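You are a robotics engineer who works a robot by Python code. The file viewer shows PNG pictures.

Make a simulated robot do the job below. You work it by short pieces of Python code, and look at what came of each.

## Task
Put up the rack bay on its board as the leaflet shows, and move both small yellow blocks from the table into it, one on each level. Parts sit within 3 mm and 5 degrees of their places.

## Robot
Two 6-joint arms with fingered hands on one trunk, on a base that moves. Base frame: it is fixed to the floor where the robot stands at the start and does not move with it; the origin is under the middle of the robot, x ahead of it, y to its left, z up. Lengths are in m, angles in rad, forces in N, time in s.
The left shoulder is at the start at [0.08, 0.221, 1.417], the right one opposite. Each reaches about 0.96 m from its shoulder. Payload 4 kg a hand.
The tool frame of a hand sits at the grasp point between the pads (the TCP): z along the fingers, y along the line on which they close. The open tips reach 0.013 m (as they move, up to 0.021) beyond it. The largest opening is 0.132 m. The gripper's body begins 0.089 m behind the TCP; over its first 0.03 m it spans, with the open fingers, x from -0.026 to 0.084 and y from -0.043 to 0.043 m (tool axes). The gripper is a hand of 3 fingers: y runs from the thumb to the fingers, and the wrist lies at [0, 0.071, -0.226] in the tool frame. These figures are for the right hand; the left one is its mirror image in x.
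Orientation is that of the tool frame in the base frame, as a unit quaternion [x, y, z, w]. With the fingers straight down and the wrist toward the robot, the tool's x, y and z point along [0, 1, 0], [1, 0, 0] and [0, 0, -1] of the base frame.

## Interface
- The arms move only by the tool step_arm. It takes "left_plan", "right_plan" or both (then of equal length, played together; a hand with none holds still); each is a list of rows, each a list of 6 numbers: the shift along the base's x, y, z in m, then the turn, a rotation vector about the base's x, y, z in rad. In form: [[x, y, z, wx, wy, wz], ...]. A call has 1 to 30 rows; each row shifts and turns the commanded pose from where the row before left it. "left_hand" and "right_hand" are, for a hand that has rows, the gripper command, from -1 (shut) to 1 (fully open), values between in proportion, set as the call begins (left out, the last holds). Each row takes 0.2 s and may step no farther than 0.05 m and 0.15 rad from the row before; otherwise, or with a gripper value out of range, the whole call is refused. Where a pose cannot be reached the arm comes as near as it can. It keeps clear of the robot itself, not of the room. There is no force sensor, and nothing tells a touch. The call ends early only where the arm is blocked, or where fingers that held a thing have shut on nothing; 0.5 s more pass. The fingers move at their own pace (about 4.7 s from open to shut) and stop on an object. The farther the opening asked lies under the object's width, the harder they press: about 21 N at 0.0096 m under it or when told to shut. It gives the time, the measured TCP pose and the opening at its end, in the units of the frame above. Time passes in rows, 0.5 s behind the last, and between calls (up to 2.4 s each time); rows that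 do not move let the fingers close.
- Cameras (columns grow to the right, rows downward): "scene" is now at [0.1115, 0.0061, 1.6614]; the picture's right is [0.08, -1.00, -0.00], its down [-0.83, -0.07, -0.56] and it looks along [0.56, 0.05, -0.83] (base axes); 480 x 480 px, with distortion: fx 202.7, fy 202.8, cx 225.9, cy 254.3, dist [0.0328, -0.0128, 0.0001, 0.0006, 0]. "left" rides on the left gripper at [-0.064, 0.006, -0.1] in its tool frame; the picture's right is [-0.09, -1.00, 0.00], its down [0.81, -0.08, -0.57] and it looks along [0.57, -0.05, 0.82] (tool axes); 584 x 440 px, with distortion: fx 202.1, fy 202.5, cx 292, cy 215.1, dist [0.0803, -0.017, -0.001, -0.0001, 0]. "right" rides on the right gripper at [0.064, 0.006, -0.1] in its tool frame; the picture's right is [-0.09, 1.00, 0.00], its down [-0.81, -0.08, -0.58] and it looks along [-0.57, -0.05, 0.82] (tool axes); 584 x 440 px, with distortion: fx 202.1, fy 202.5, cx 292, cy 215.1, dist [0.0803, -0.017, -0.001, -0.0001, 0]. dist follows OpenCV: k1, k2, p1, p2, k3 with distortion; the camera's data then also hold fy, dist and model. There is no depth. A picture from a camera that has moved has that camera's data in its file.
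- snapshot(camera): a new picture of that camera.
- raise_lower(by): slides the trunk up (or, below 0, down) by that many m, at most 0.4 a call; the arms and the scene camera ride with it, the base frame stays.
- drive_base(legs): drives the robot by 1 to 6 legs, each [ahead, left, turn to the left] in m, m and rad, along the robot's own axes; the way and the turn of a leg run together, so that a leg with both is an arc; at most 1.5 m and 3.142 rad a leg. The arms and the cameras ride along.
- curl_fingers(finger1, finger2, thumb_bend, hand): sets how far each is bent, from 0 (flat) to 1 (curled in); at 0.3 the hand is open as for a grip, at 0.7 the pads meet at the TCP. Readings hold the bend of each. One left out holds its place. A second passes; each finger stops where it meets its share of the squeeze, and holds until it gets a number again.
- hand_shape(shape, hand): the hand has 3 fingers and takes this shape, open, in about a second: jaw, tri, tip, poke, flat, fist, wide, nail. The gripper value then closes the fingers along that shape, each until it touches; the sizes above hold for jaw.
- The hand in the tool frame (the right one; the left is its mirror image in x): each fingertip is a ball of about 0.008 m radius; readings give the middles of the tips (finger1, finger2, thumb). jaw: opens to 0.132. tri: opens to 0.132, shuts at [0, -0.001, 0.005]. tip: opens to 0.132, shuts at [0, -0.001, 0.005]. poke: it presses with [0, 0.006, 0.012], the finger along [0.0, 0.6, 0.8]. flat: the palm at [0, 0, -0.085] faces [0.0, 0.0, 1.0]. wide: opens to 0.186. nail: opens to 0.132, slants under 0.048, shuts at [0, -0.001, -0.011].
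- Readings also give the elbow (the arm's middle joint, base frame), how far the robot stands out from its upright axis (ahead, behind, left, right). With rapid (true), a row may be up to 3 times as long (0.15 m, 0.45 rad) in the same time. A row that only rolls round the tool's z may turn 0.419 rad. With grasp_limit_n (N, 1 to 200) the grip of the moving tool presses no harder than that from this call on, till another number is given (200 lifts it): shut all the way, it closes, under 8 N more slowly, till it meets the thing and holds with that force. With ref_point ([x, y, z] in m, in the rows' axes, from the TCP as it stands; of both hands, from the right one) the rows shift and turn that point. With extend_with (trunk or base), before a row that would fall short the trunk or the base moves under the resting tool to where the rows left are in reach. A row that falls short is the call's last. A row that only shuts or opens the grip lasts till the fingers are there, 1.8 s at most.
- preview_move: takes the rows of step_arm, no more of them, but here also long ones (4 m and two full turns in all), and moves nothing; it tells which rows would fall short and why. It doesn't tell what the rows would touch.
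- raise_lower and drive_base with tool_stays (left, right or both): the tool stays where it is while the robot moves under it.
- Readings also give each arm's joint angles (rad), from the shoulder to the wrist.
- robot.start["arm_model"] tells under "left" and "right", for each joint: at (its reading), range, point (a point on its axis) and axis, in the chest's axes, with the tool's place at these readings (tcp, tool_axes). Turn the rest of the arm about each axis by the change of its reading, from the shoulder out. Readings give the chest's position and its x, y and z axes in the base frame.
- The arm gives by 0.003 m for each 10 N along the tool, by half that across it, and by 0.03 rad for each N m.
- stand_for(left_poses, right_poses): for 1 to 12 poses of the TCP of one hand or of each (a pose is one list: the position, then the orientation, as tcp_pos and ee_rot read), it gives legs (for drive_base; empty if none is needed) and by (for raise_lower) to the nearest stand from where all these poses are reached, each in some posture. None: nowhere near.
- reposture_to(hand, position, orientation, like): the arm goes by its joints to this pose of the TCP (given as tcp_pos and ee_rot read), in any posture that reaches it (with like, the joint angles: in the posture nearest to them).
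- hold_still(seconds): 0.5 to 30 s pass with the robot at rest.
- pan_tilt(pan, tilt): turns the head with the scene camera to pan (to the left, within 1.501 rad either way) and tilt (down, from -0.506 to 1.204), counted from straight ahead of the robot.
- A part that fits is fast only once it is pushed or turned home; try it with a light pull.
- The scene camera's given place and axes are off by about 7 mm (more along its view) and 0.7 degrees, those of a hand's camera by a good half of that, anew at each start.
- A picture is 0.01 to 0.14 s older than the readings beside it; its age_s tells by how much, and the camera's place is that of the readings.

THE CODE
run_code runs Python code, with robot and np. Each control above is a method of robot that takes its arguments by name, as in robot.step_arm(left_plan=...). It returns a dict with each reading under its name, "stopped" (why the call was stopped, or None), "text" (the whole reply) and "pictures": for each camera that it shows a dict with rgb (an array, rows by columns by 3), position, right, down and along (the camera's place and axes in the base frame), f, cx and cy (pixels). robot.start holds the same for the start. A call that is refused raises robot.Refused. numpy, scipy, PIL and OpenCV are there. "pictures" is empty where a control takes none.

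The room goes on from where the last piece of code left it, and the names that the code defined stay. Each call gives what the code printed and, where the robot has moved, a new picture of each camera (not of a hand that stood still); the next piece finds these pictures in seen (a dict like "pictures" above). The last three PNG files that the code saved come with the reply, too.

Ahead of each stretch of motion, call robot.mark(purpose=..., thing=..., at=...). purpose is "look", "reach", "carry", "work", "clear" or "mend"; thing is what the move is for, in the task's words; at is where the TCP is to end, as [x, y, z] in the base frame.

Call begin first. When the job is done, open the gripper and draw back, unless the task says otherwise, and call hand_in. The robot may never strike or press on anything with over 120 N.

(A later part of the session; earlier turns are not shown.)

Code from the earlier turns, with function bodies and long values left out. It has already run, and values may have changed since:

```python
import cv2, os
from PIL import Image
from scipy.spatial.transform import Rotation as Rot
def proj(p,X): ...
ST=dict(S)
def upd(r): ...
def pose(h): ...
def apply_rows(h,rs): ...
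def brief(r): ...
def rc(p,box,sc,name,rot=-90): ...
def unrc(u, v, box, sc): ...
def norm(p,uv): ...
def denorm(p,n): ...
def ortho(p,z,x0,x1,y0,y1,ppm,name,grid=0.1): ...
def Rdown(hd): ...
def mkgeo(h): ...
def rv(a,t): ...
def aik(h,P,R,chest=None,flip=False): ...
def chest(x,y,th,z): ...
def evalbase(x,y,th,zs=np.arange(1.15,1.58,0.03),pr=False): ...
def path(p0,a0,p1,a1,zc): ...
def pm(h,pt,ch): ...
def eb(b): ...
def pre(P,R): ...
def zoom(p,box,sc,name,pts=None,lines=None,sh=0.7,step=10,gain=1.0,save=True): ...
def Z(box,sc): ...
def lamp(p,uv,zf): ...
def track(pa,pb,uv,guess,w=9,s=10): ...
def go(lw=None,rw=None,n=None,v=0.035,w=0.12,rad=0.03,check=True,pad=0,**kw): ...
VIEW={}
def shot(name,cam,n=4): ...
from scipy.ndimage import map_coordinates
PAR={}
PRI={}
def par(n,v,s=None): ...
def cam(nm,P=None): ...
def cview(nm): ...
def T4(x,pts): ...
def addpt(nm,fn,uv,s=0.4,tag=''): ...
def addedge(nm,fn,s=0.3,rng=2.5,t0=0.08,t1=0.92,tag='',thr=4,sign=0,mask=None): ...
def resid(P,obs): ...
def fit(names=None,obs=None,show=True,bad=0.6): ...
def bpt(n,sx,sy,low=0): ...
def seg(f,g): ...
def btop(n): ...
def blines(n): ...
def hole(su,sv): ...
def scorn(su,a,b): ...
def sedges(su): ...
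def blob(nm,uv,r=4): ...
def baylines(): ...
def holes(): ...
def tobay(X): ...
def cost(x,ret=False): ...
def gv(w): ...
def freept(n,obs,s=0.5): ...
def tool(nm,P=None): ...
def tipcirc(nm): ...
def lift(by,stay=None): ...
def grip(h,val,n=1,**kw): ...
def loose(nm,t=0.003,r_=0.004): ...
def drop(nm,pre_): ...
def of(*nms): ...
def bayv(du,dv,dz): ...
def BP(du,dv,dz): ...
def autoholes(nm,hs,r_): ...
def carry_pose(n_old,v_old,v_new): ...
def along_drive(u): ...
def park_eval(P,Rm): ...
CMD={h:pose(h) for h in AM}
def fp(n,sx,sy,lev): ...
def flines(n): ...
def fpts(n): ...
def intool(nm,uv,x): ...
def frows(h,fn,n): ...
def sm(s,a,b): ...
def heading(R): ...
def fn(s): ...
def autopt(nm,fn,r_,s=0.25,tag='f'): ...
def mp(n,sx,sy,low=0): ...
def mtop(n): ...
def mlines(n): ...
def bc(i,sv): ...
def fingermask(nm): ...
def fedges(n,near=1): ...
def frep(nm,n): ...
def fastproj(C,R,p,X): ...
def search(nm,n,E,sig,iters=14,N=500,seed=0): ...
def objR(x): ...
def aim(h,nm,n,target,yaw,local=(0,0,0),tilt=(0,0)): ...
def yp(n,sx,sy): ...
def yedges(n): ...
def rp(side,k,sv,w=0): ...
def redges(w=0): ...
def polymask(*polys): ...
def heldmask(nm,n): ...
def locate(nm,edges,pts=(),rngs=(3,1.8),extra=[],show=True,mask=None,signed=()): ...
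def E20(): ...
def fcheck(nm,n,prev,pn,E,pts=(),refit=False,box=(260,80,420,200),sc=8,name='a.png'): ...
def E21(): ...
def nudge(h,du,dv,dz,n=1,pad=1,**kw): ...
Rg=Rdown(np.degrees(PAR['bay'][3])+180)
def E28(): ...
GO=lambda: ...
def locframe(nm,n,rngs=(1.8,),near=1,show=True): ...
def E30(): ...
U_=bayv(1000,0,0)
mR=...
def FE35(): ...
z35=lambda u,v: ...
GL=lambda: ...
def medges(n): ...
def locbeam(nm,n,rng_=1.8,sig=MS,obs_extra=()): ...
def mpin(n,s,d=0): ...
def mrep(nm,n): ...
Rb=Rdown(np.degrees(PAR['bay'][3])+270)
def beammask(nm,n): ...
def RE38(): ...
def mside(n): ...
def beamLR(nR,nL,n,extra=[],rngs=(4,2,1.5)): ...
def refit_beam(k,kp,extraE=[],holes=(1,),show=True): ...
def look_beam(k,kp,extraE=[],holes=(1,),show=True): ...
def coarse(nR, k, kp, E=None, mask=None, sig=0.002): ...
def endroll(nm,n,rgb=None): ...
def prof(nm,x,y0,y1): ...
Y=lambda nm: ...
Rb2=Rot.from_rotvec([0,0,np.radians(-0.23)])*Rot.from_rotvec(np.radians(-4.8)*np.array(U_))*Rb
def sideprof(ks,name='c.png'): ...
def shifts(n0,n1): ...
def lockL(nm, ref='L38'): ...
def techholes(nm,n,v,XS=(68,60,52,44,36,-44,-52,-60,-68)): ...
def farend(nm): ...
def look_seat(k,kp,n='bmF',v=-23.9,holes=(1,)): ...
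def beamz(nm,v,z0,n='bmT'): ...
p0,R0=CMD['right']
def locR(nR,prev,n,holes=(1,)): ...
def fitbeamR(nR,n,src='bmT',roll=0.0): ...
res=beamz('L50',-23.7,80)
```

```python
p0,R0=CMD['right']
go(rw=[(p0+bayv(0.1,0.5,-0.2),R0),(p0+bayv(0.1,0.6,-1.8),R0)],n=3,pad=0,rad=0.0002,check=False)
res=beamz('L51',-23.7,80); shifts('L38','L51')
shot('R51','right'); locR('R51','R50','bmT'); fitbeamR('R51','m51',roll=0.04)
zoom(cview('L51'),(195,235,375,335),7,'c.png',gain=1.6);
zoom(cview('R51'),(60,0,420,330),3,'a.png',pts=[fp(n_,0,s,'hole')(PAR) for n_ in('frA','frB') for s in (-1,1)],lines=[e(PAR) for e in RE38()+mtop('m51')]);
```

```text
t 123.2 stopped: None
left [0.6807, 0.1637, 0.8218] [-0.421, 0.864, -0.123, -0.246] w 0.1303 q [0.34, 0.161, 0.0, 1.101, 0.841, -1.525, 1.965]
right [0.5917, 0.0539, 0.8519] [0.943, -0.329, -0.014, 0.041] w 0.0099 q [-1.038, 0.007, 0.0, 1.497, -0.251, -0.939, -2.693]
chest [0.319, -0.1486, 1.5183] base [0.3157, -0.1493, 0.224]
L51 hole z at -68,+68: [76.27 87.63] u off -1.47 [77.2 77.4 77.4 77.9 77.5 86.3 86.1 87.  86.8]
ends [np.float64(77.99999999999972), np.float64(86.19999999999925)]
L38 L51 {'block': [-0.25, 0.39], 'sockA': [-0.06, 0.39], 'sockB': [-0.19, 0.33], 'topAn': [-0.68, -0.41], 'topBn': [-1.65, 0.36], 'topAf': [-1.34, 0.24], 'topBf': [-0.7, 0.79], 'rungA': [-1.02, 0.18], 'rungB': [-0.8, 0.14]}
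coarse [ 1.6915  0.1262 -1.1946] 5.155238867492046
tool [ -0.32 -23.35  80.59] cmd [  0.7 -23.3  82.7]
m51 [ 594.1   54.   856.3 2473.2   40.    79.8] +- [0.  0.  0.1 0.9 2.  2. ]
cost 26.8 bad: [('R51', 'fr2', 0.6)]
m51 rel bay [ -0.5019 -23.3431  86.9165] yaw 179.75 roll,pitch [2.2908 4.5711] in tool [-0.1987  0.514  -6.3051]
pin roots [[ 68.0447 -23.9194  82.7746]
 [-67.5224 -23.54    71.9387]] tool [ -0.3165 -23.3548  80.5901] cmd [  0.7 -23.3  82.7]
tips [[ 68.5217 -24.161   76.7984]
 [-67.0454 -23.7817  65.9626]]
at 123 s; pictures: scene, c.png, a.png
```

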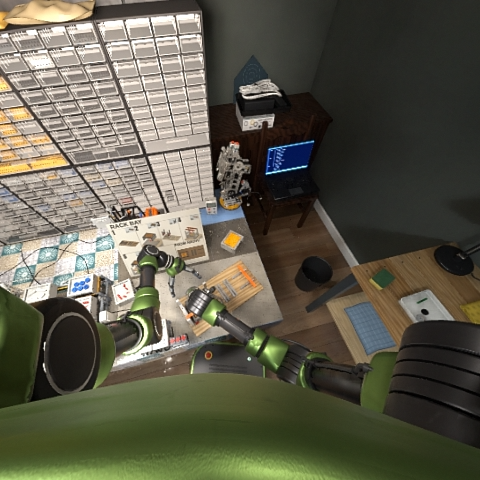

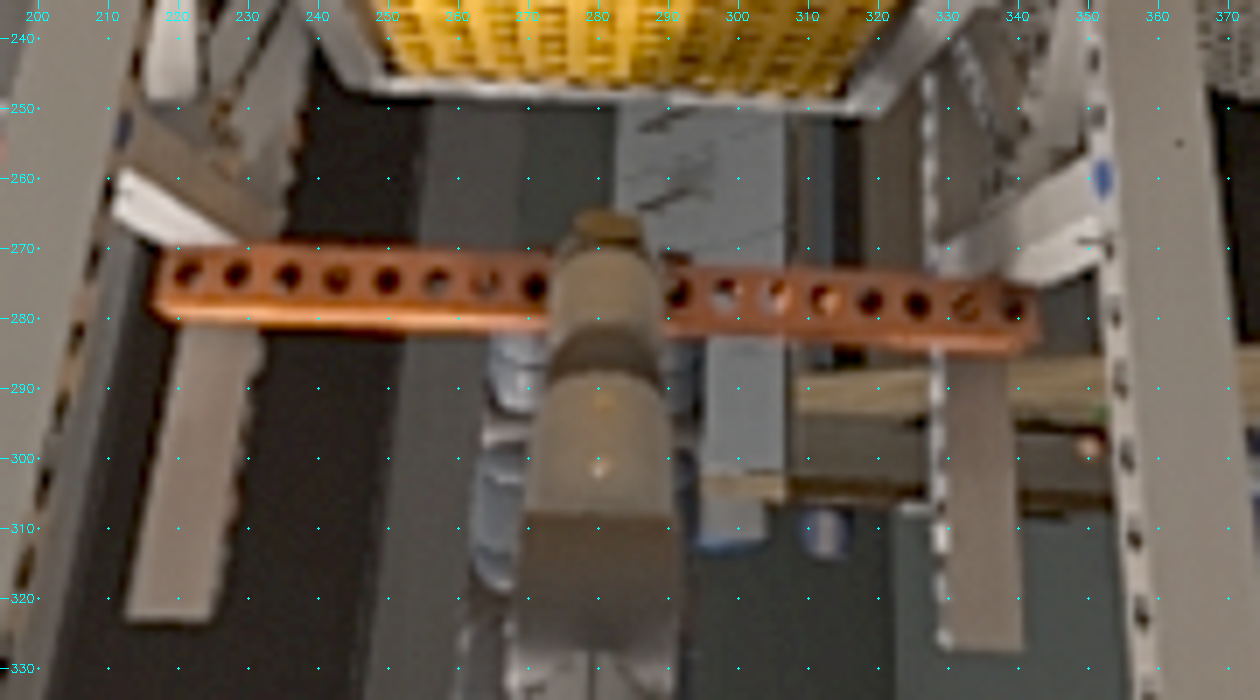

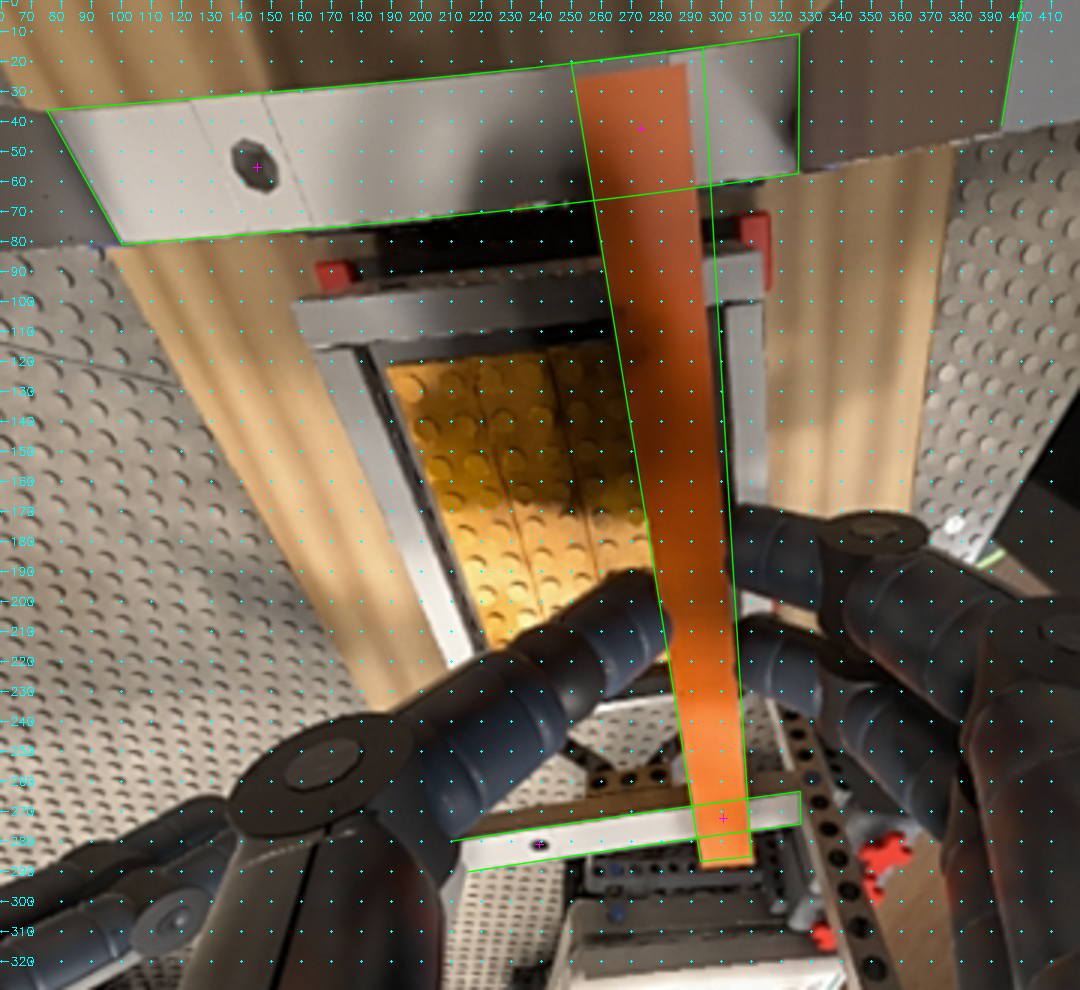

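```python
p0,R0=CMD['right']
go(rw=[(p0+bayv(0.6,-0.6,-1.5),R0),(p0+bayv(0.6,-0.6,-12.5),R0)],n=5,pad=4,rad=0.0005,check=False)
look_seat(52,45)
```

```text
t 125.1 stopped: None
left [0.6806, 0.164, 0.8233] [-0.421, 0.864, -0.123, -0.246] w 0.1303 q [0.34, 0.164, 0.0, 1.098, 0.841, -1.524, 1.963]
right [0.5941, 0.0551, 0.8475] [0.943, -0.33, -0.015, 0.039] w 0.0124 q [-1.035, 0.014, 0.0, 1.477, -0.251, -0.92, -2.693]
chest [0.3174, -0.1512, 1.5184] base [0.3157, -0.1493, 0.224]
coarse [ 2.1351  1.1688 -1.5591] 5.0477125717358735
tool [ -0.21 -21.68  77.18] cmd [  1.3 -23.9  70.2] far end [290.9  302.71] [[0.0119, 0.0122, 0.0043], [-0.0125, 0.0131, 0.0039], [0.0007, -0.0099, 0.0019]]
L38 L52 {'block': [-0.58, -0.23], 'sockA': [-0.7, -0.43], 'sockB': [-0.31, -0.37], 'topAn': [-0.38, -0.07], 'topBn': [-0.73, 0.32], 'topAf': [-0.79, 0.14], 'topBf': [0.12, 0.34], 'rungA': [-0.8, -0.27], 'rungB': [-0.51, -0.11]}
L52 hole z at -68,+68: [76.92 76.49] u off -0.25 [76.9 76.7 76.9 76.9 76.9 76.7 77.  76.6 75.9]
at 125 s; pictures: scene, right, c.png, a.png
```

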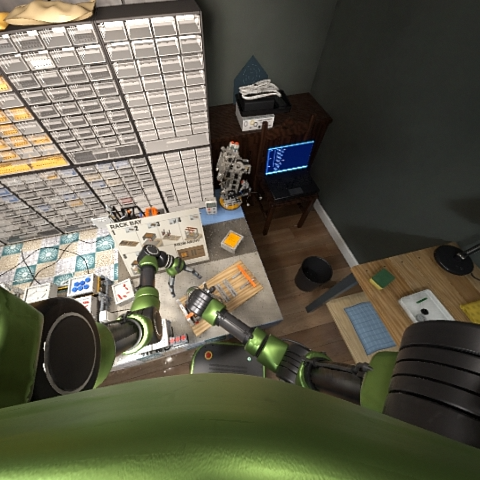

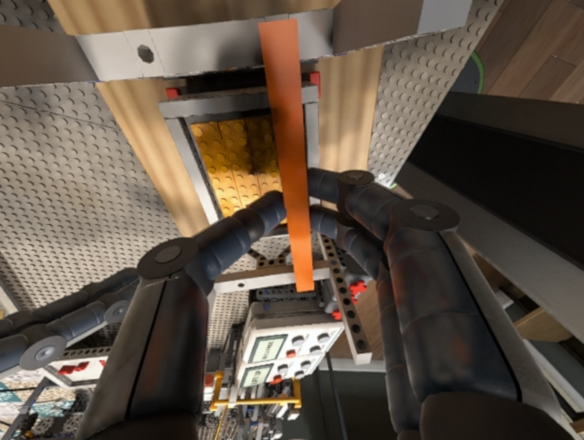

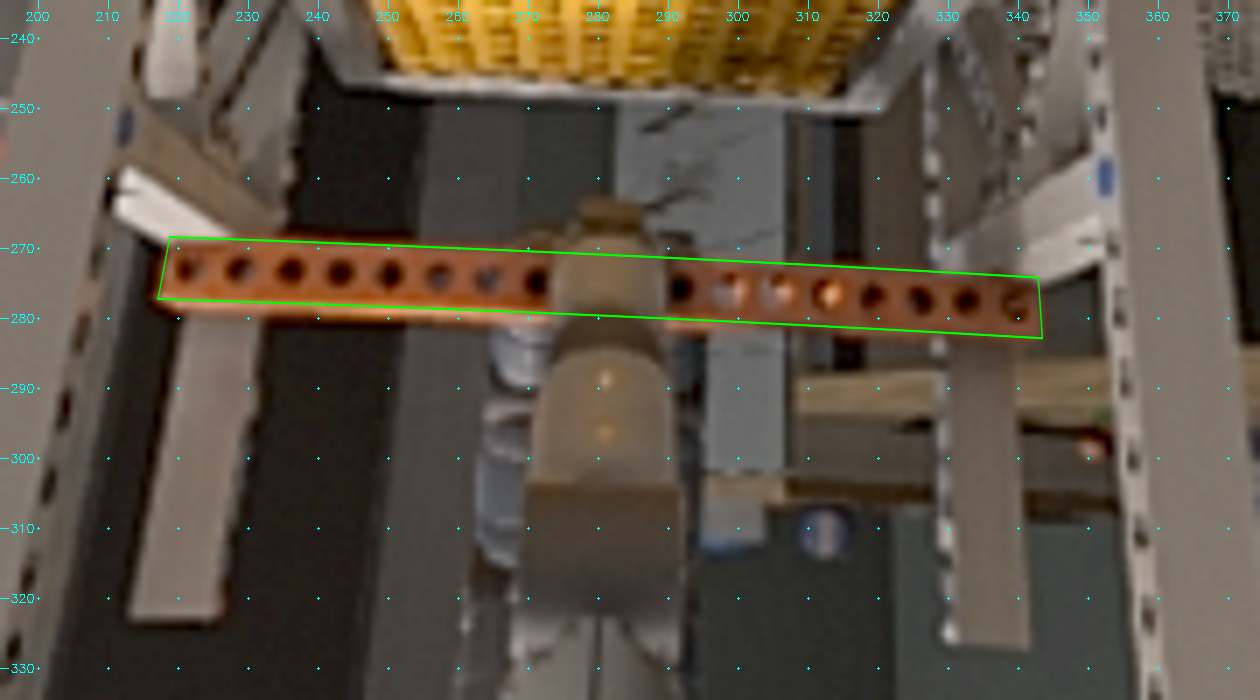

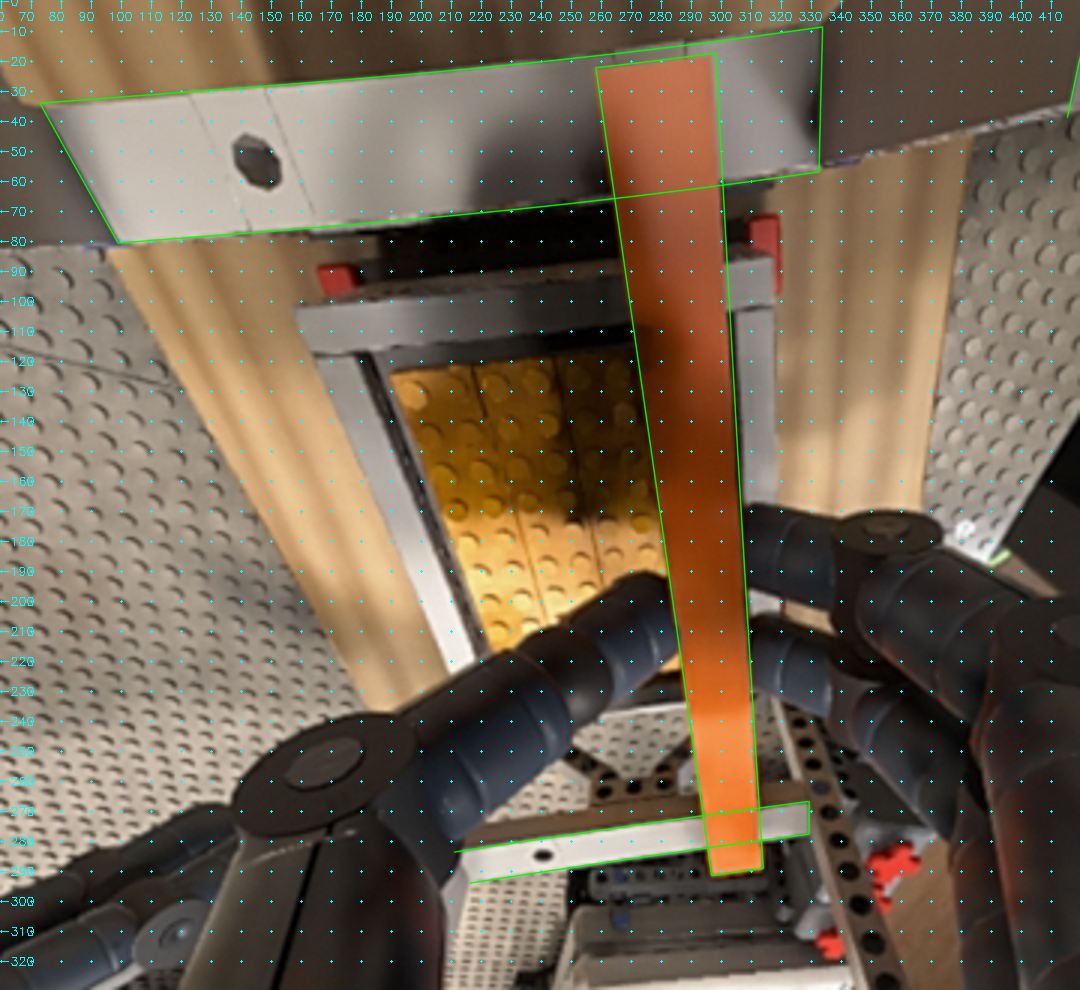

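```python
robot.mark(purpose='work',thing='orange beam (first)',at=BP(0,-24,81).tolist())
rs=[list(bayv(*d))+[0,0,0] for d in [(0,0.1,4),(0,0.1,4),(0,0,2.5),(0,0,1.3)]]
r=upd(robot.step_arm(right_plan=rs)); apply_rows('right',rs); brief(r)
look_seat(53,46)
```

```text
t 126.4 stopped: None
left [0.6802, 0.1645, 0.8219] [-0.421, 0.864, -0.123, -0.246] w 0.1303 q [0.34, 0.161, 0.0, 1.105, 0.841, -1.527, 1.967]
right [0.5933, 0.0535, 0.8512] [0.943, -0.329, -0.015, 0.041] w 0.0112 q [-1.035, 0.009, 0.0, 1.496, -0.25, -0.937, -2.697]
chest [0.3181, -0.1482, 1.5174] base [0.3157, -0.1492, 0.224]
coarse [ 1.8127  1.5834 -1.6362] 5.1828518279675
tool [  0.35 -22.11  80.59] cmd [  1.3 -23.7  82. ] far end [288.28 302.99] [[0.0113, 0.012, 0.0055], [-0.0125, 0.0131, 0.0039], [-0.0002, -0.0107, 0.0018]]
L38 L53 {'block': [-0.44, 0.11], 'sockA': [-0.22, 0.12], 'sockB': [-0.34, 0.14], 'topAn': [-0.08, -0.08], 'topBn': [-0.81, 0.12], 'topAf': [-0.36, 0.46], 'topBf': [0.14, 0.02], 'rungA': [-0.26, -0.26], 'rungB': [-0.5, 0.13]}
L53 hole z at -68,+68: [77.74 78.5 ] u off 0.25 [77.2 78.  78.4 77.9 77.7 78.4 78.5 78.9 78. ]
at 126 s; pictures: scene, right, c.png, a.png
```

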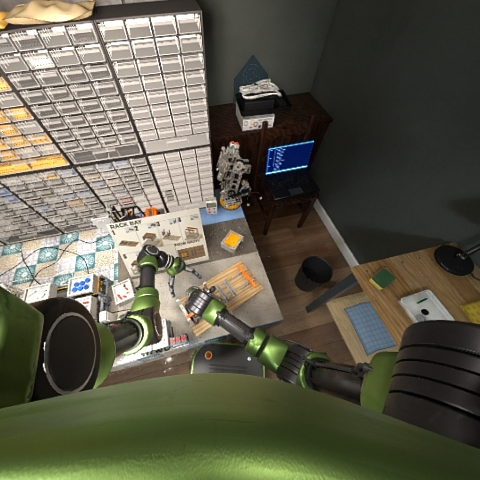

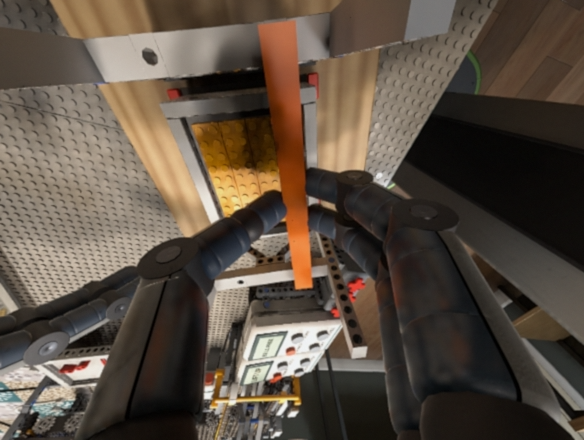

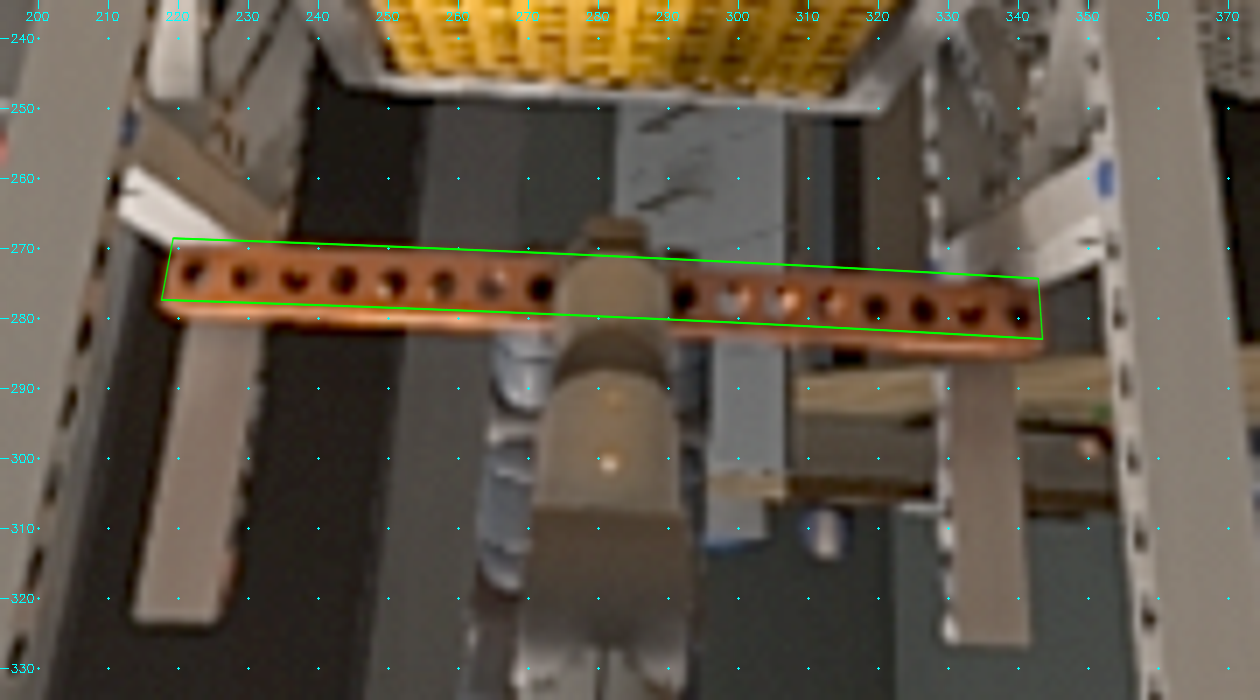

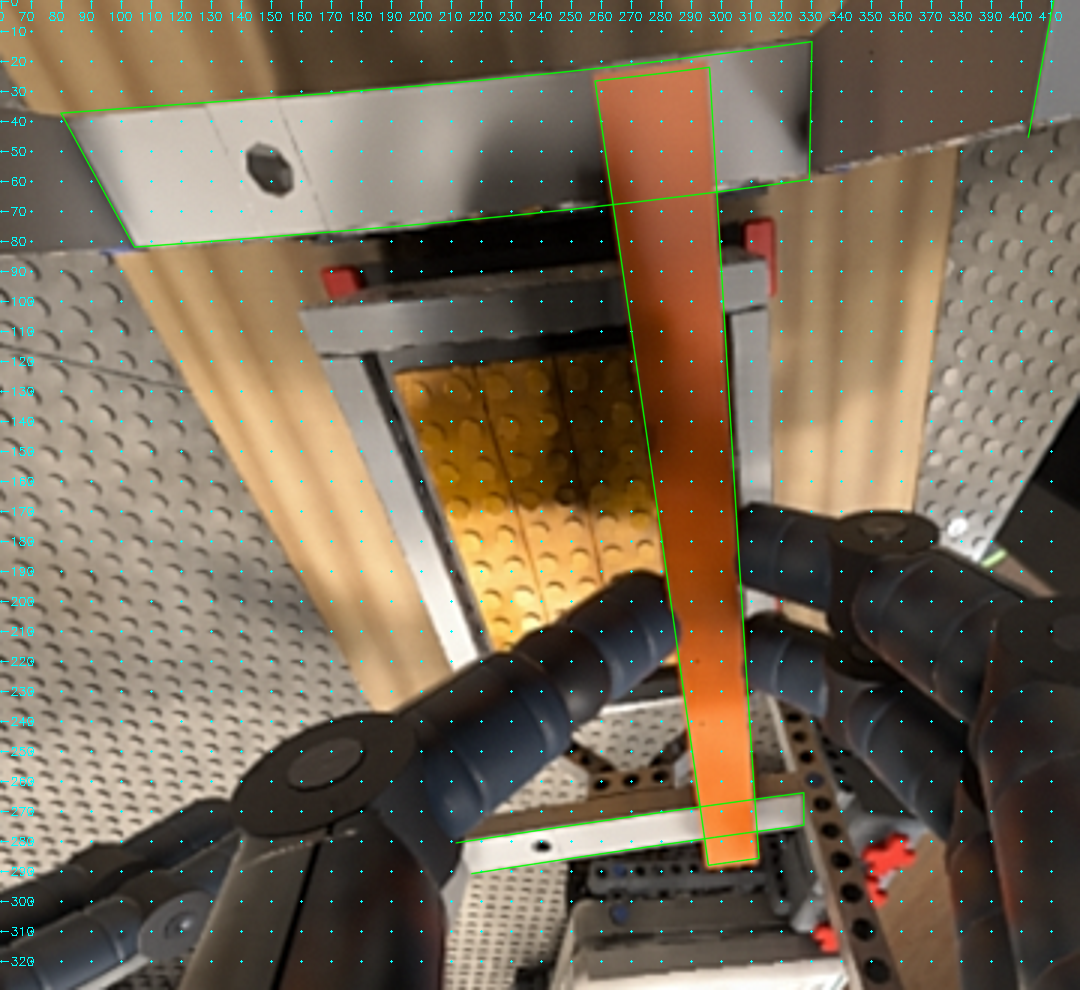

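```python
def edgepos(nm,box,axis):
    x0,y0,x1,y1=box; a=(VIEW[nm]['rgb'][y0:y1,x0:x1].astype(float)@[.299,.587,.114]); pr=a.mean(1-axis); g=np.abs(np.diff(pr)); g=np.clip(g-0.2*g.max(),0,None)
    return (y0 if axis==0 else x0)+(np.arange(len(g))+.5)@g/g.sum()
B=dict(topAf=(216,319,224,327),topBf=(333,323,340,331),topBn=(366,337,376,346),topAn=(184,330,193,339),botAn=(214,179,225,186),botBn=(349,188,359,196),blk=(262,246,270,253))
ref={k:edgepos('L43',b,0) for k,b in B.items()}
for k in (38,41,44,45,46,47,48,51,52,53): print(k,{q:round(edgepos('L%d'%k,b,0)-ref[q],2) for q,b in B.items()})
Image.fromarray(np.vstack([cv2.resize((np.clip(VIEW[n_]['rgb'][168:205,200:375]/255*1.5,0,1)**.8*255).astype(np.uint8),None,fx=7,fy=7,interpolation=cv2.INTER_CUBIC) for n_ in('L43','L44','L52')])).save('a.png')
```

```text
38 {'topAf': np.float64(0.03), 'topBf': np.float64(0.01), 'topBn': np.float64(0.05), 'topAn': np.float64(0.05), 'botAn': np.float64(0.01), 'botBn': np.float64(-0.0), 'blk': np.float64(-0.1)}
41 {'topAf': np.float64(-0.07), 'topBf': np.float64(-0.03), 'topBn': np.float64(-0.06), 'topAn': np.float64(-0.13), 'botAn': np.float64(-0.37), 'botBn': np.float64(-0.48), 'blk': np.float64(-0.12)}
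44 {'topAf': np.float64(-0.05), 'topBf': np.float64(-0.15), 'topBn': np.float64(0.76), 'topAn': np.float64(-0.0), 'botAn': np.float64(0.19), 'botBn': np.float64(0.58), 'blk': np.float64(0.04)}
45 {'topAf': np.float64(0.05), 'topBf': np.float64(0.14), 'topBn': np.float64(0.23), 'topAn': np.float64(0.21), 'botAn': np.float64(-0.21), 'botBn': np.float64(-0.31), 'blk': np.float64(-0.04)}
46 {'topAf': np.float64(0.09), 'topBf': np.float64(0.31), 'topBn': np.float64(0.27), 'topAn': np.float64(0.43), 'botAn': np.float64(0.61), 'botBn': np.float64(0.35), 'blk': np.float64(-0.13)}
47 {'topAf': np.float64(0.33), 'topBf': np.float64(0.53), 'topBn': np.float64(0.37), 'topAn': np.float64(0.46), 'botAn': np.float64(0.59), 'botBn': np.float64(0.33), 'blk': np.float64(-0.09)}
48 {'topAf': np.float64(0.07), 'topBf': np.float64(0.19), 'topBn': np.float64(0.48), 'topAn': np.float64(0.47), 'botAn': np.float64(0.71), 'botBn': np.float64(0.4), 'blk': np.float64(-0.05)}
51 {'topAf': np.float64(0.15), 'topBf': np.float64(0.74), 'topBn': np.float64(0.73), 'topAn': np.float64(0.36), 'botAn': np.float64(0.61), 'botBn': np.float64(0.34), 'blk': np.float64(-0.1)}
52 {'topAf': np.float64(0.08), 'topBf': np.float64(0.29), 'topBn': np.float64(0.64), 'topAn': np.float64(0.55), 'botAn': np.float64(-0.34), 'botBn': np.float64(-0.31), 'blk': np.float64(0.03)}
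53 {'topAf': np.float64(0.41), 'topBf': np.float64(0.09), 'topBn': np.float64(0.28), 'topAn': np.float64(0.13), 'botAn': np.float64(0.13), 'botBn': np.float64(0.22), 'blk': np.float64(-0.06)}
at 126 s; pictures: a.png
```

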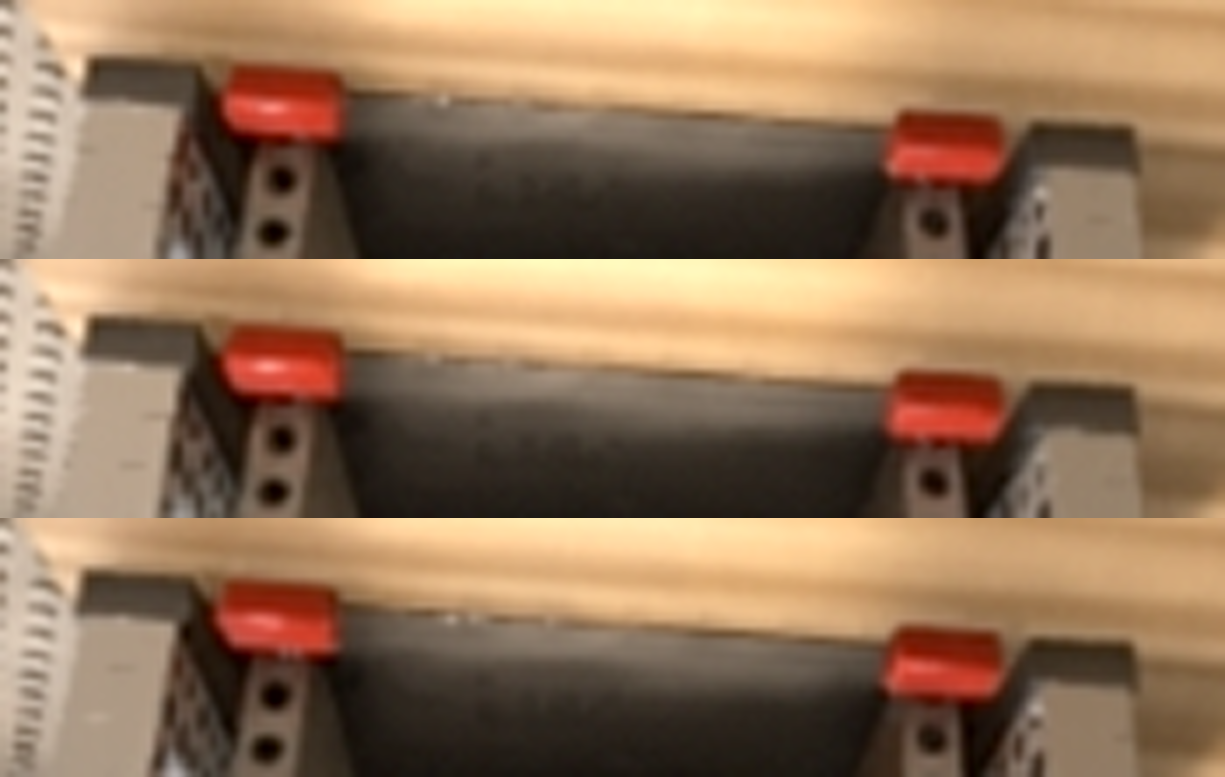

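```python
robot.mark(purpose='work',thing='orange beam (first)',at=BP(0,-24,79).tolist())
nudge('right',0,0,-6.0,n=2,pad=0)
robot.mark(purpose='clear',thing='orange beam (first)',at=BP(0,-24,120).tolist())
r=nudge('right',0,-0.3,2.5,n=1,pad=2,right_hand=gv(0.027)); print(r['right_fingertips'])
m=tobay(PAR['bm2'][:3]); print(m)
if r['right_gripper_width']>0.02:
    robot.mark(purpose='reach',thing='orange beam (second)',at=PAR['bm2'][:3].tolist())
    r=go(rw=[(BP(1,-22,156),Rb),(BP(185,-10,156),Rdown(np.degrees(PAR['bay'][3])+215)),(BP(m[0]-1,0,60),Rg),(BP(m[0]-1,0,34),Rg)],v=0.032,w=0.13,rad=0.016)
    nm='R54'; shot(nm,'right',6); loose(nm); PAR['v_'+nm]=PAR['v_R36'].copy()
    EB2=redges()+redges(1)+mtop('bm2'); coarse(nm,0,0,E=EB2,mask=mR)
    locate(nm,EB2,mask=mR,rngs=(3,1.5))
    T,R=tool(nm); print('tool',tobay(T),'cmd',tobay(CMD['right'][0]),'beam in tool',R.T@(PAR['bm2'][:3]-T),'rot err',np.degrees((Rot.from_matrix(R)*Rg.inv()).as_rotvec()))
    zoom(cview(nm),(100,0,500,300),3,'a.png',step=20,lines=mlines('bm2')+[e(PAR) for e in redges()+redges(1)]+tipcirc(nm),gain=1.3)
    shot('L54','left',6); shifts('L38','L54'); lockL('L54'); techholes('L54','bmF',-23.9)
    zoom(cview('L54'),(175,160,390,350),5,'c.png',lines=[e[0](PAR) for e in mside('bmF')]+[e(PAR) for e in FE35()],gain=1.5);
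    T,R=tool('R37'); print('R37 tool',tobay(T),R.T@(PAR['bm1'][:3]-T)); print(VIEW['R36']['st']['right_fingertips'],ST['right_fingertips'])
```

```text
t 127.0 stopped: None
left [0.6799, 0.164, 0.8221] [-0.421, 0.864, -0.123, -0.246] w 0.1303 q [0.34, 0.161, 0.0, 1.101, 0.841, -1.525, 1.965]
right [0.5933, 0.0533, 0.8491] [0.943, -0.329, -0.015, 0.04] w 0.0112 q [-1.035, 0.01, 0.0, 1.485, -0.251, -0.927, -2.695]
chest [0.3183, -0.1489, 1.5189] base [0.3157, -0.1493, 0.224]
t 128.2 stopped: None
left [0.6801, 0.1643, 0.8218] [-0.421, 0.864, -0.123, -0.246] w 0.1303 q [0.34, 0.161, 0.0, 1.103, 0.841, -1.527, 1.965]
right [0.5926, 0.0524, 0.8475] [0.943, -0.329, -0.014, 0.041] w 0.0273 q [-1.038, 0.009, 0.0, 1.485, -0.253, -0.927, -2.69]
chest [0.319, -0.1487, 1.5181] base [0.3157, -0.1493, 0.224]
[[0.0121, 0.02, 0.0052], [-0.0117, 0.0212, 0.005], [0.0007, -0.022, 0.0041]]
[282.9424   0.1868  10.3049]
t 132.1 stopped: None
left [0.6801, 0.1642, 0.8217] [-0.421, 0.864, -0.123, -0.246] w 0.1303 q [0.34, 0.159, 0.0, 1.107, 0.841, -1.527, 1.965]
right [0.8315, -0.1023, 0.8032] [-0.438, 0.899, 0.001, 0.001] w 0.0277 q [-0.499, 0.222, 0.0, 1.07, -0.731, -1.232, -1.527]
chest [0.3201, -0.1484, 1.5178] base [0.3157, -0.1493, 0.224]
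coarse [ 1.2305 -0.5226 -1.4288] 5.443911018416216
v_R54 [ 1.8 -0.7 -1.8  0.7  3.1  0.4] +- [0.2 0.2 0.2 1.4 1.1 0.6]
cost 16.6 bad: []
tool [283.3932  -0.0354  32.0456] cmd [281.9424  -0.      34.    ] beam in tool [-0.0002  0.0004  0.0217] rot err [0.2738 0.0906 0.0401]
L38 L54 {'block': [-0.41, 0.35], 'sockA': [-0.45, 0.25], 'sockB': [-0.34, 0.21], 'topAn': [-0.3, 0.47], 'topBn': [-1.02, 0.44], 'topAf': [-0.34, 0.26], 'topBf': [0.16, 0.35], 'rungA': [-0.55, 0.18], 'rungB': [-0.78, 0.44]}
L54 hole z at -68,+68: [76.77 77.25] u off 0.05 [76.8 76.6 76.8 76.8 77.2 77.1 77.  76.9 77.7]
R37 tool [238.6974   0.0099   9.734 ] [-0.0001  0.0001 -0.0012]
[[0.0121, 0.0212, 0.005], [-0.0127, 0.021, 0.0049], [0.0, -0.0228, 0.0037]] [[0.0121, 0.02, 0.0052], [-0.0117, 0.0212, 0.005], [0.0007, -0.022, 0.0041]]
at 132 s; pictures: scene, right, a.png, c.png
```

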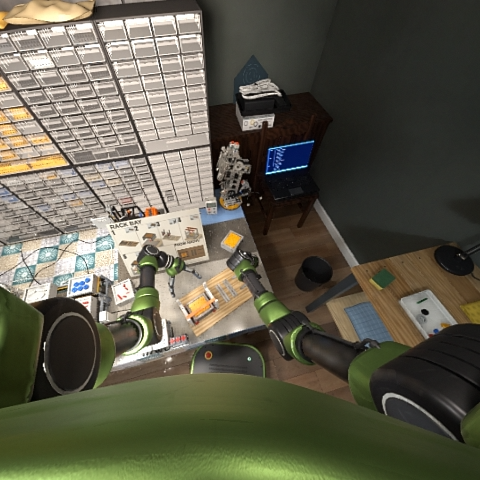

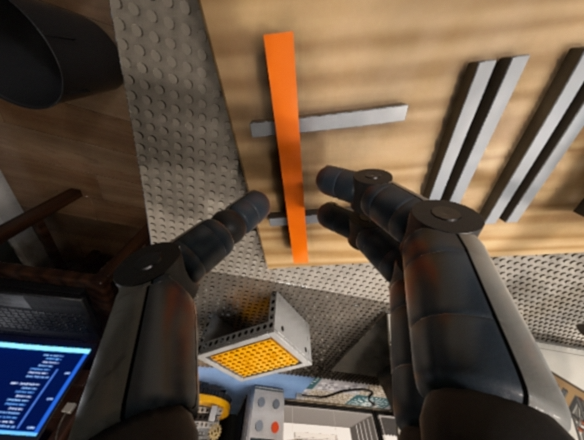

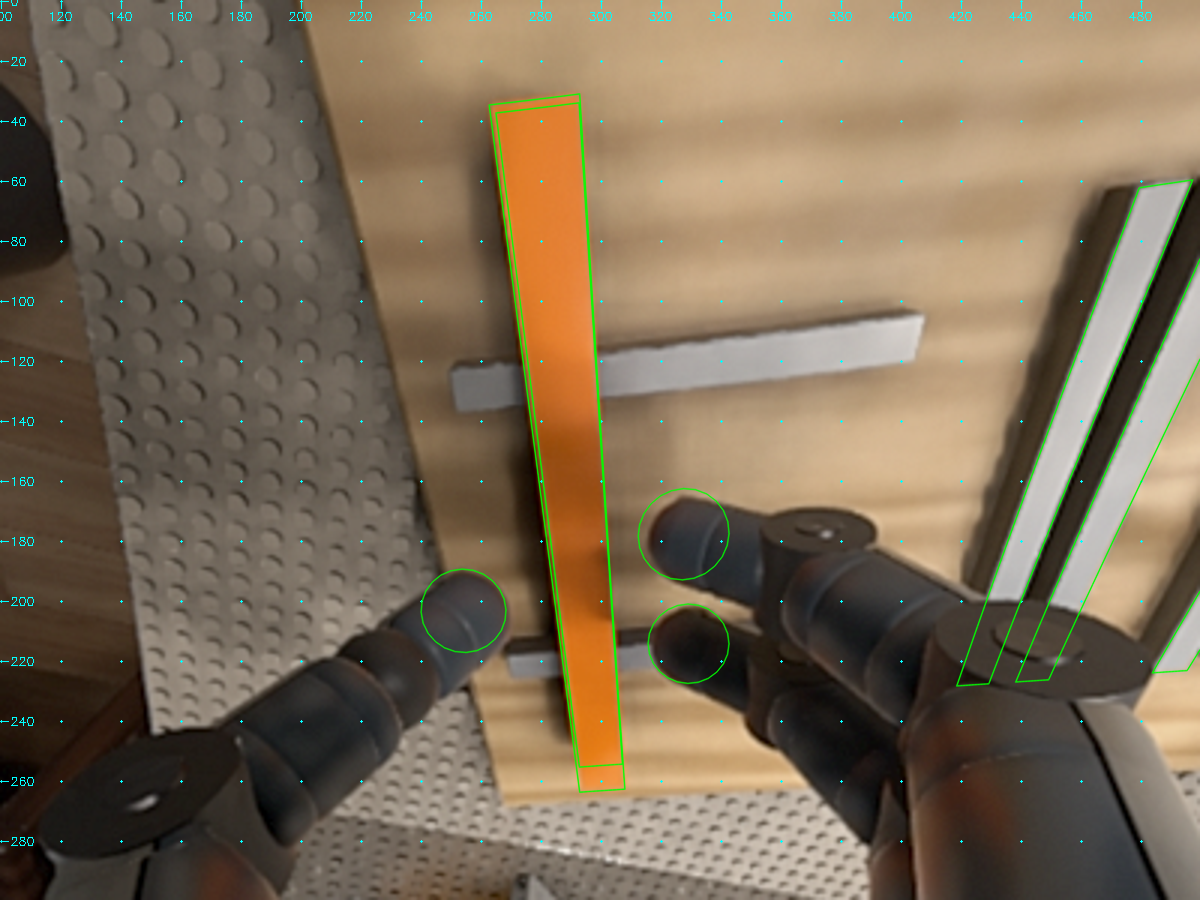

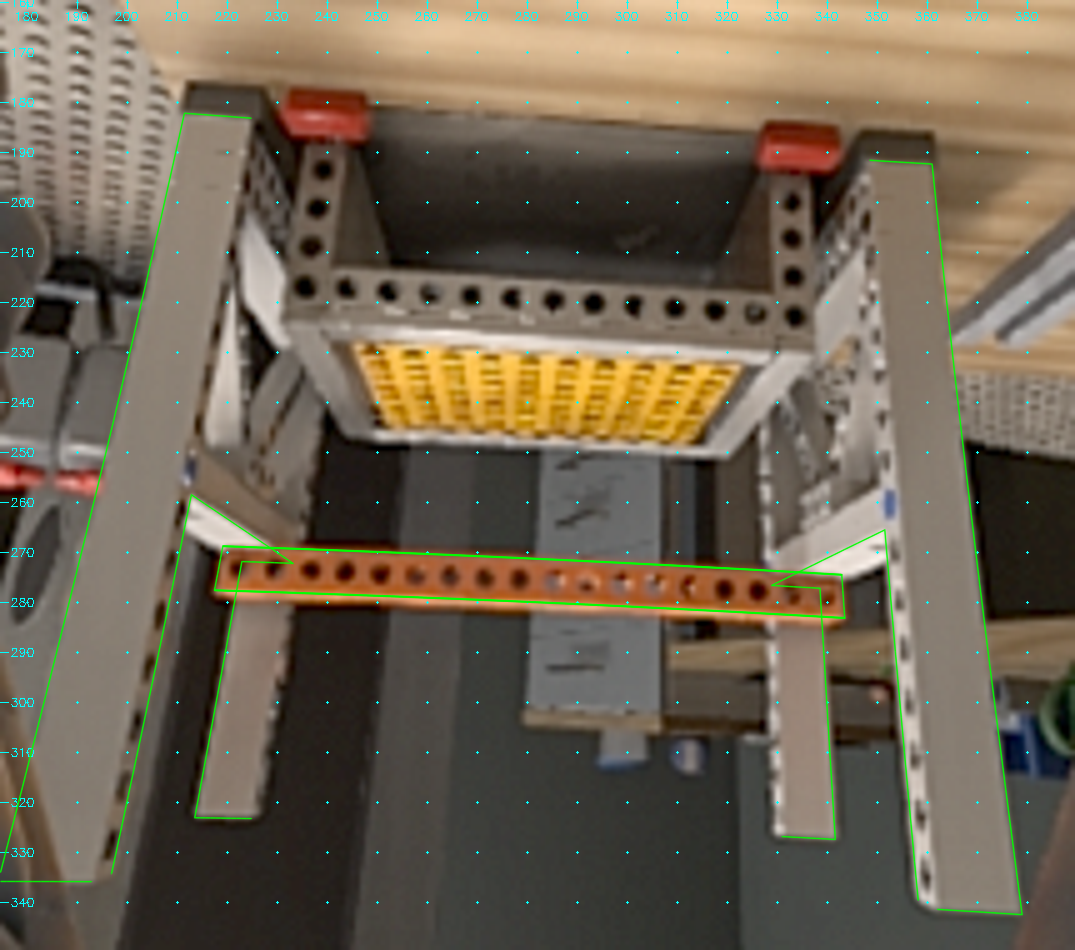

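```python
T3=Rot.from_rotvec([np.radians(-2.6),0,0]); Rg3=Rg*T3; Rb3=Rot.from_rotvec([0,0,np.radians(-0.15)])*Rb*T3
print(np.degrees((Rb3*Rb2.inv()).as_rotvec()@np.array(U_)))
r=go(rw=[(BP(281.3,0,19),Rg3),(BP(281.3,0,11.2),Rg3)],n=4,rad=0.003)
nm='R55'; shot(nm,'right',6); loose(nm); PAR['v_'+nm]=PAR['v_R54'].copy(); coarse(nm,0,0,E=EB2,mask=mR); locate(nm,EB2,mask=mR,rngs=(3,1.5))
T,R=tool(nm); d=R.T@(PAR['bm2'][:3]-T)*1000; print('tool',tobay(T),'beam in tool',d)
if abs(d[0])<1.5 and abs(d[1]+0.3)<1.0 and abs(d[2]+1.2)<0.9:
    r=grip('right',-1,n=6)
else:
    r=nudge('right',-(d[1]+0.3),0,-(d[2]+1.2),n=1,pad=5,right_hand=-1)
nm='R56'; shot(nm,'right',6); loose(nm); PAR['v_'+nm]=PAR['v_R55'].copy(); coarse(nm,0,0,E=EB2,mask=mR); locate(nm,EB2,mask=mR,rngs=(3,1.5))
par('m56',np.r_[PAR['bm2'],0,0]); locbeam(nm,'m56'); mrep(nm,'m56')
if 0.006<r['right_gripper_width']<0.014:
    robot.mark(purpose='carry',thing='orange beam (second)',at=BP(0,24,80).tolist())
    p0,R0=CMD['right']
    r=go(rw=[(p0+[0,0,0.032],R0),(BP(200,12,156),Rdown(np.degrees(PAR['bay'][3])+215)*T3),(BP(1.5,23.5,156),Rb3),(BP(1.5,23.5,97),Rb3)],v=0.028,w=0.12,rad=0.016,pad=1); print(r['right_fingertips'])
    nm='R57'; shot(nm,'right',8); loose(nm); PAR['v_R57']=PAR['v_R39'].copy(); par('m57',carry_pose('m56','R56',nm)); shot('L57','left',8)
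    locR('R57','R39','m57',holes=()); PAR['m57']=carry_pose('m56','R56',nm); mrep(nm,'m57'); lockL('L57')
    H=[fp(n_,0,1,'hole')(PAR) for n_ in('frA','frB')]
    zoom(cview(nm),(140,0,500,330),3,'a.png',step=20,lines=[e(PAR) for e in RE38()+mtop('m57')+mtop('bmF')],pts=H,gain=1.2)
    zoom(cview('L57'),(195,235,375,335),7,'b.png',gain=1.5,pts=H+[mpin('m57',s,.006)(PAR) for s in (-1,1)],lines=[e[0](PAR) for e in mside('m57')])
```

```text
2.199988214319707
t 133.3 stopped: None
left [0.6804, 0.1643, 0.8216] [-0.421, 0.864, -0.123, -0.246] w 0.1303 q [0.34, 0.159, 0.0, 1.107, 0.841, -1.527, 1.965]
right [0.8291, -0.1009, 0.7812] [-0.439, 0.898, 0.02, -0.009] w 0.0277 q [-0.482, 0.257, 0.0, 0.956, -0.707, -1.161, -1.503]
chest [0.3204, -0.1483, 1.5178] base [0.3157, -0.1493, 0.224]
coarse [ 1.8825 -0.7179 -2.0977] 5.486696774823243
v_R55 [ 2.2 -0.8 -2.2  0.3  0.1  1.4] +- [0.1 0.1 0.1 1.  0.9 0.5]
cost 21.5 bad: []
tool [281.7497  -0.5383   9.2512] beam in tool [-0.7234 -1.1473 -1.1041]
t 135.6 stopped: None
left [0.6803, 0.1643, 0.8216] [-0.421, 0.864, -0.123, -0.246] w 0.1303 q [0.34, 0.159, 0.0, 1.105, 0.841, -1.527, 1.965]
right [0.8292, -0.1011, 0.7811] [-0.439, 0.898, 0.02, -0.009] w 0.0112 q [-0.482, 0.257, 0.0, 0.956, -0.709, -1.161, -1.503]
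chest [0.3203, -0.1484, 1.5178] base [0.3157, -0.1493, 0.224]
[[0.0122, 0.0102, 0.0047], [-0.0117, 0.0104, 0.0051], [-0.0002, -0.0122, 0.0016]] [0.69, 0.69, 0.66]
coarse [ 2.2407 -0.9719 -2.0823] 5.074402774723364
v_R56 [ 2.6 -0.8 -3.1  2.3  5.8  1.1] +- [0.2 0.1 0.2 1.2 1.1 0.6]
cost 62.9 bad: [('R56', 'loc17', 0.7)]
m56 [ 831.2 -101.7  779.7  883.6  -19.6   -5.5] +- [ 0.1  0.1  0.3  0.9 25.9  4.6]
cost 9.9 bad: []
m56 rel bay [282.2131   0.1325  10.2937] yaw 88.67 roll,pitch [-1.1221 -0.3164] in tool [-0.739  -0.4746 -2.1076]
pin roots [[280.8262 -67.7996   0.3221]
 [283.9782  68.1618   1.0731]] tool [281.6379  -0.6102   8.2126] cmd [281.3   0.   11.2]
t 139.9 stopped: None
left [0.6801, 0.1645, 0.8216] [-0.421, 0.864, -0.123, -0.246] w 0.1303 q [0.34, 0.161, 0.0, 1.103, 0.841, -1.527, 1.965]
right [0.6227, 0.0891, 0.8661] [0.945, -0.327, -0.009, 0.023] w 0.0112 q [-1.005, 0.098, 0.0, 1.426, -0.244, -0.911, -2.731]
chest [0.3183, -0.1488, 1.5175] base [0.3157, -0.1493, 0.224]
[[0.0124, 0.0094, 0.0035], [-0.0117, 0.0104, 0.0051], [0.0006, -0.0138, 0.0028]]
coarse [ 2.0338  0.8561 -0.8939] 4.373247987170003
tool [-0.25 22.68 94.8 ] cmd [ 1.5 23.5 97. ]
m57 rel bay [-0.9716 23.2058 96.8638] yaw 178.30 roll,pitch [-1.2918 -0.5065] in tool [-0.7281 -0.4321 -2.0889]
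pin roots [[ 66.9176  21.4103  86.6675]
 [-69.0174  25.4389  87.8696]] tool [-0.2499 22.6756 94.7953] cmd [ 1.5 23.5 97. ]
at 140 s; pictures: scene, right, a.png, b.png
```

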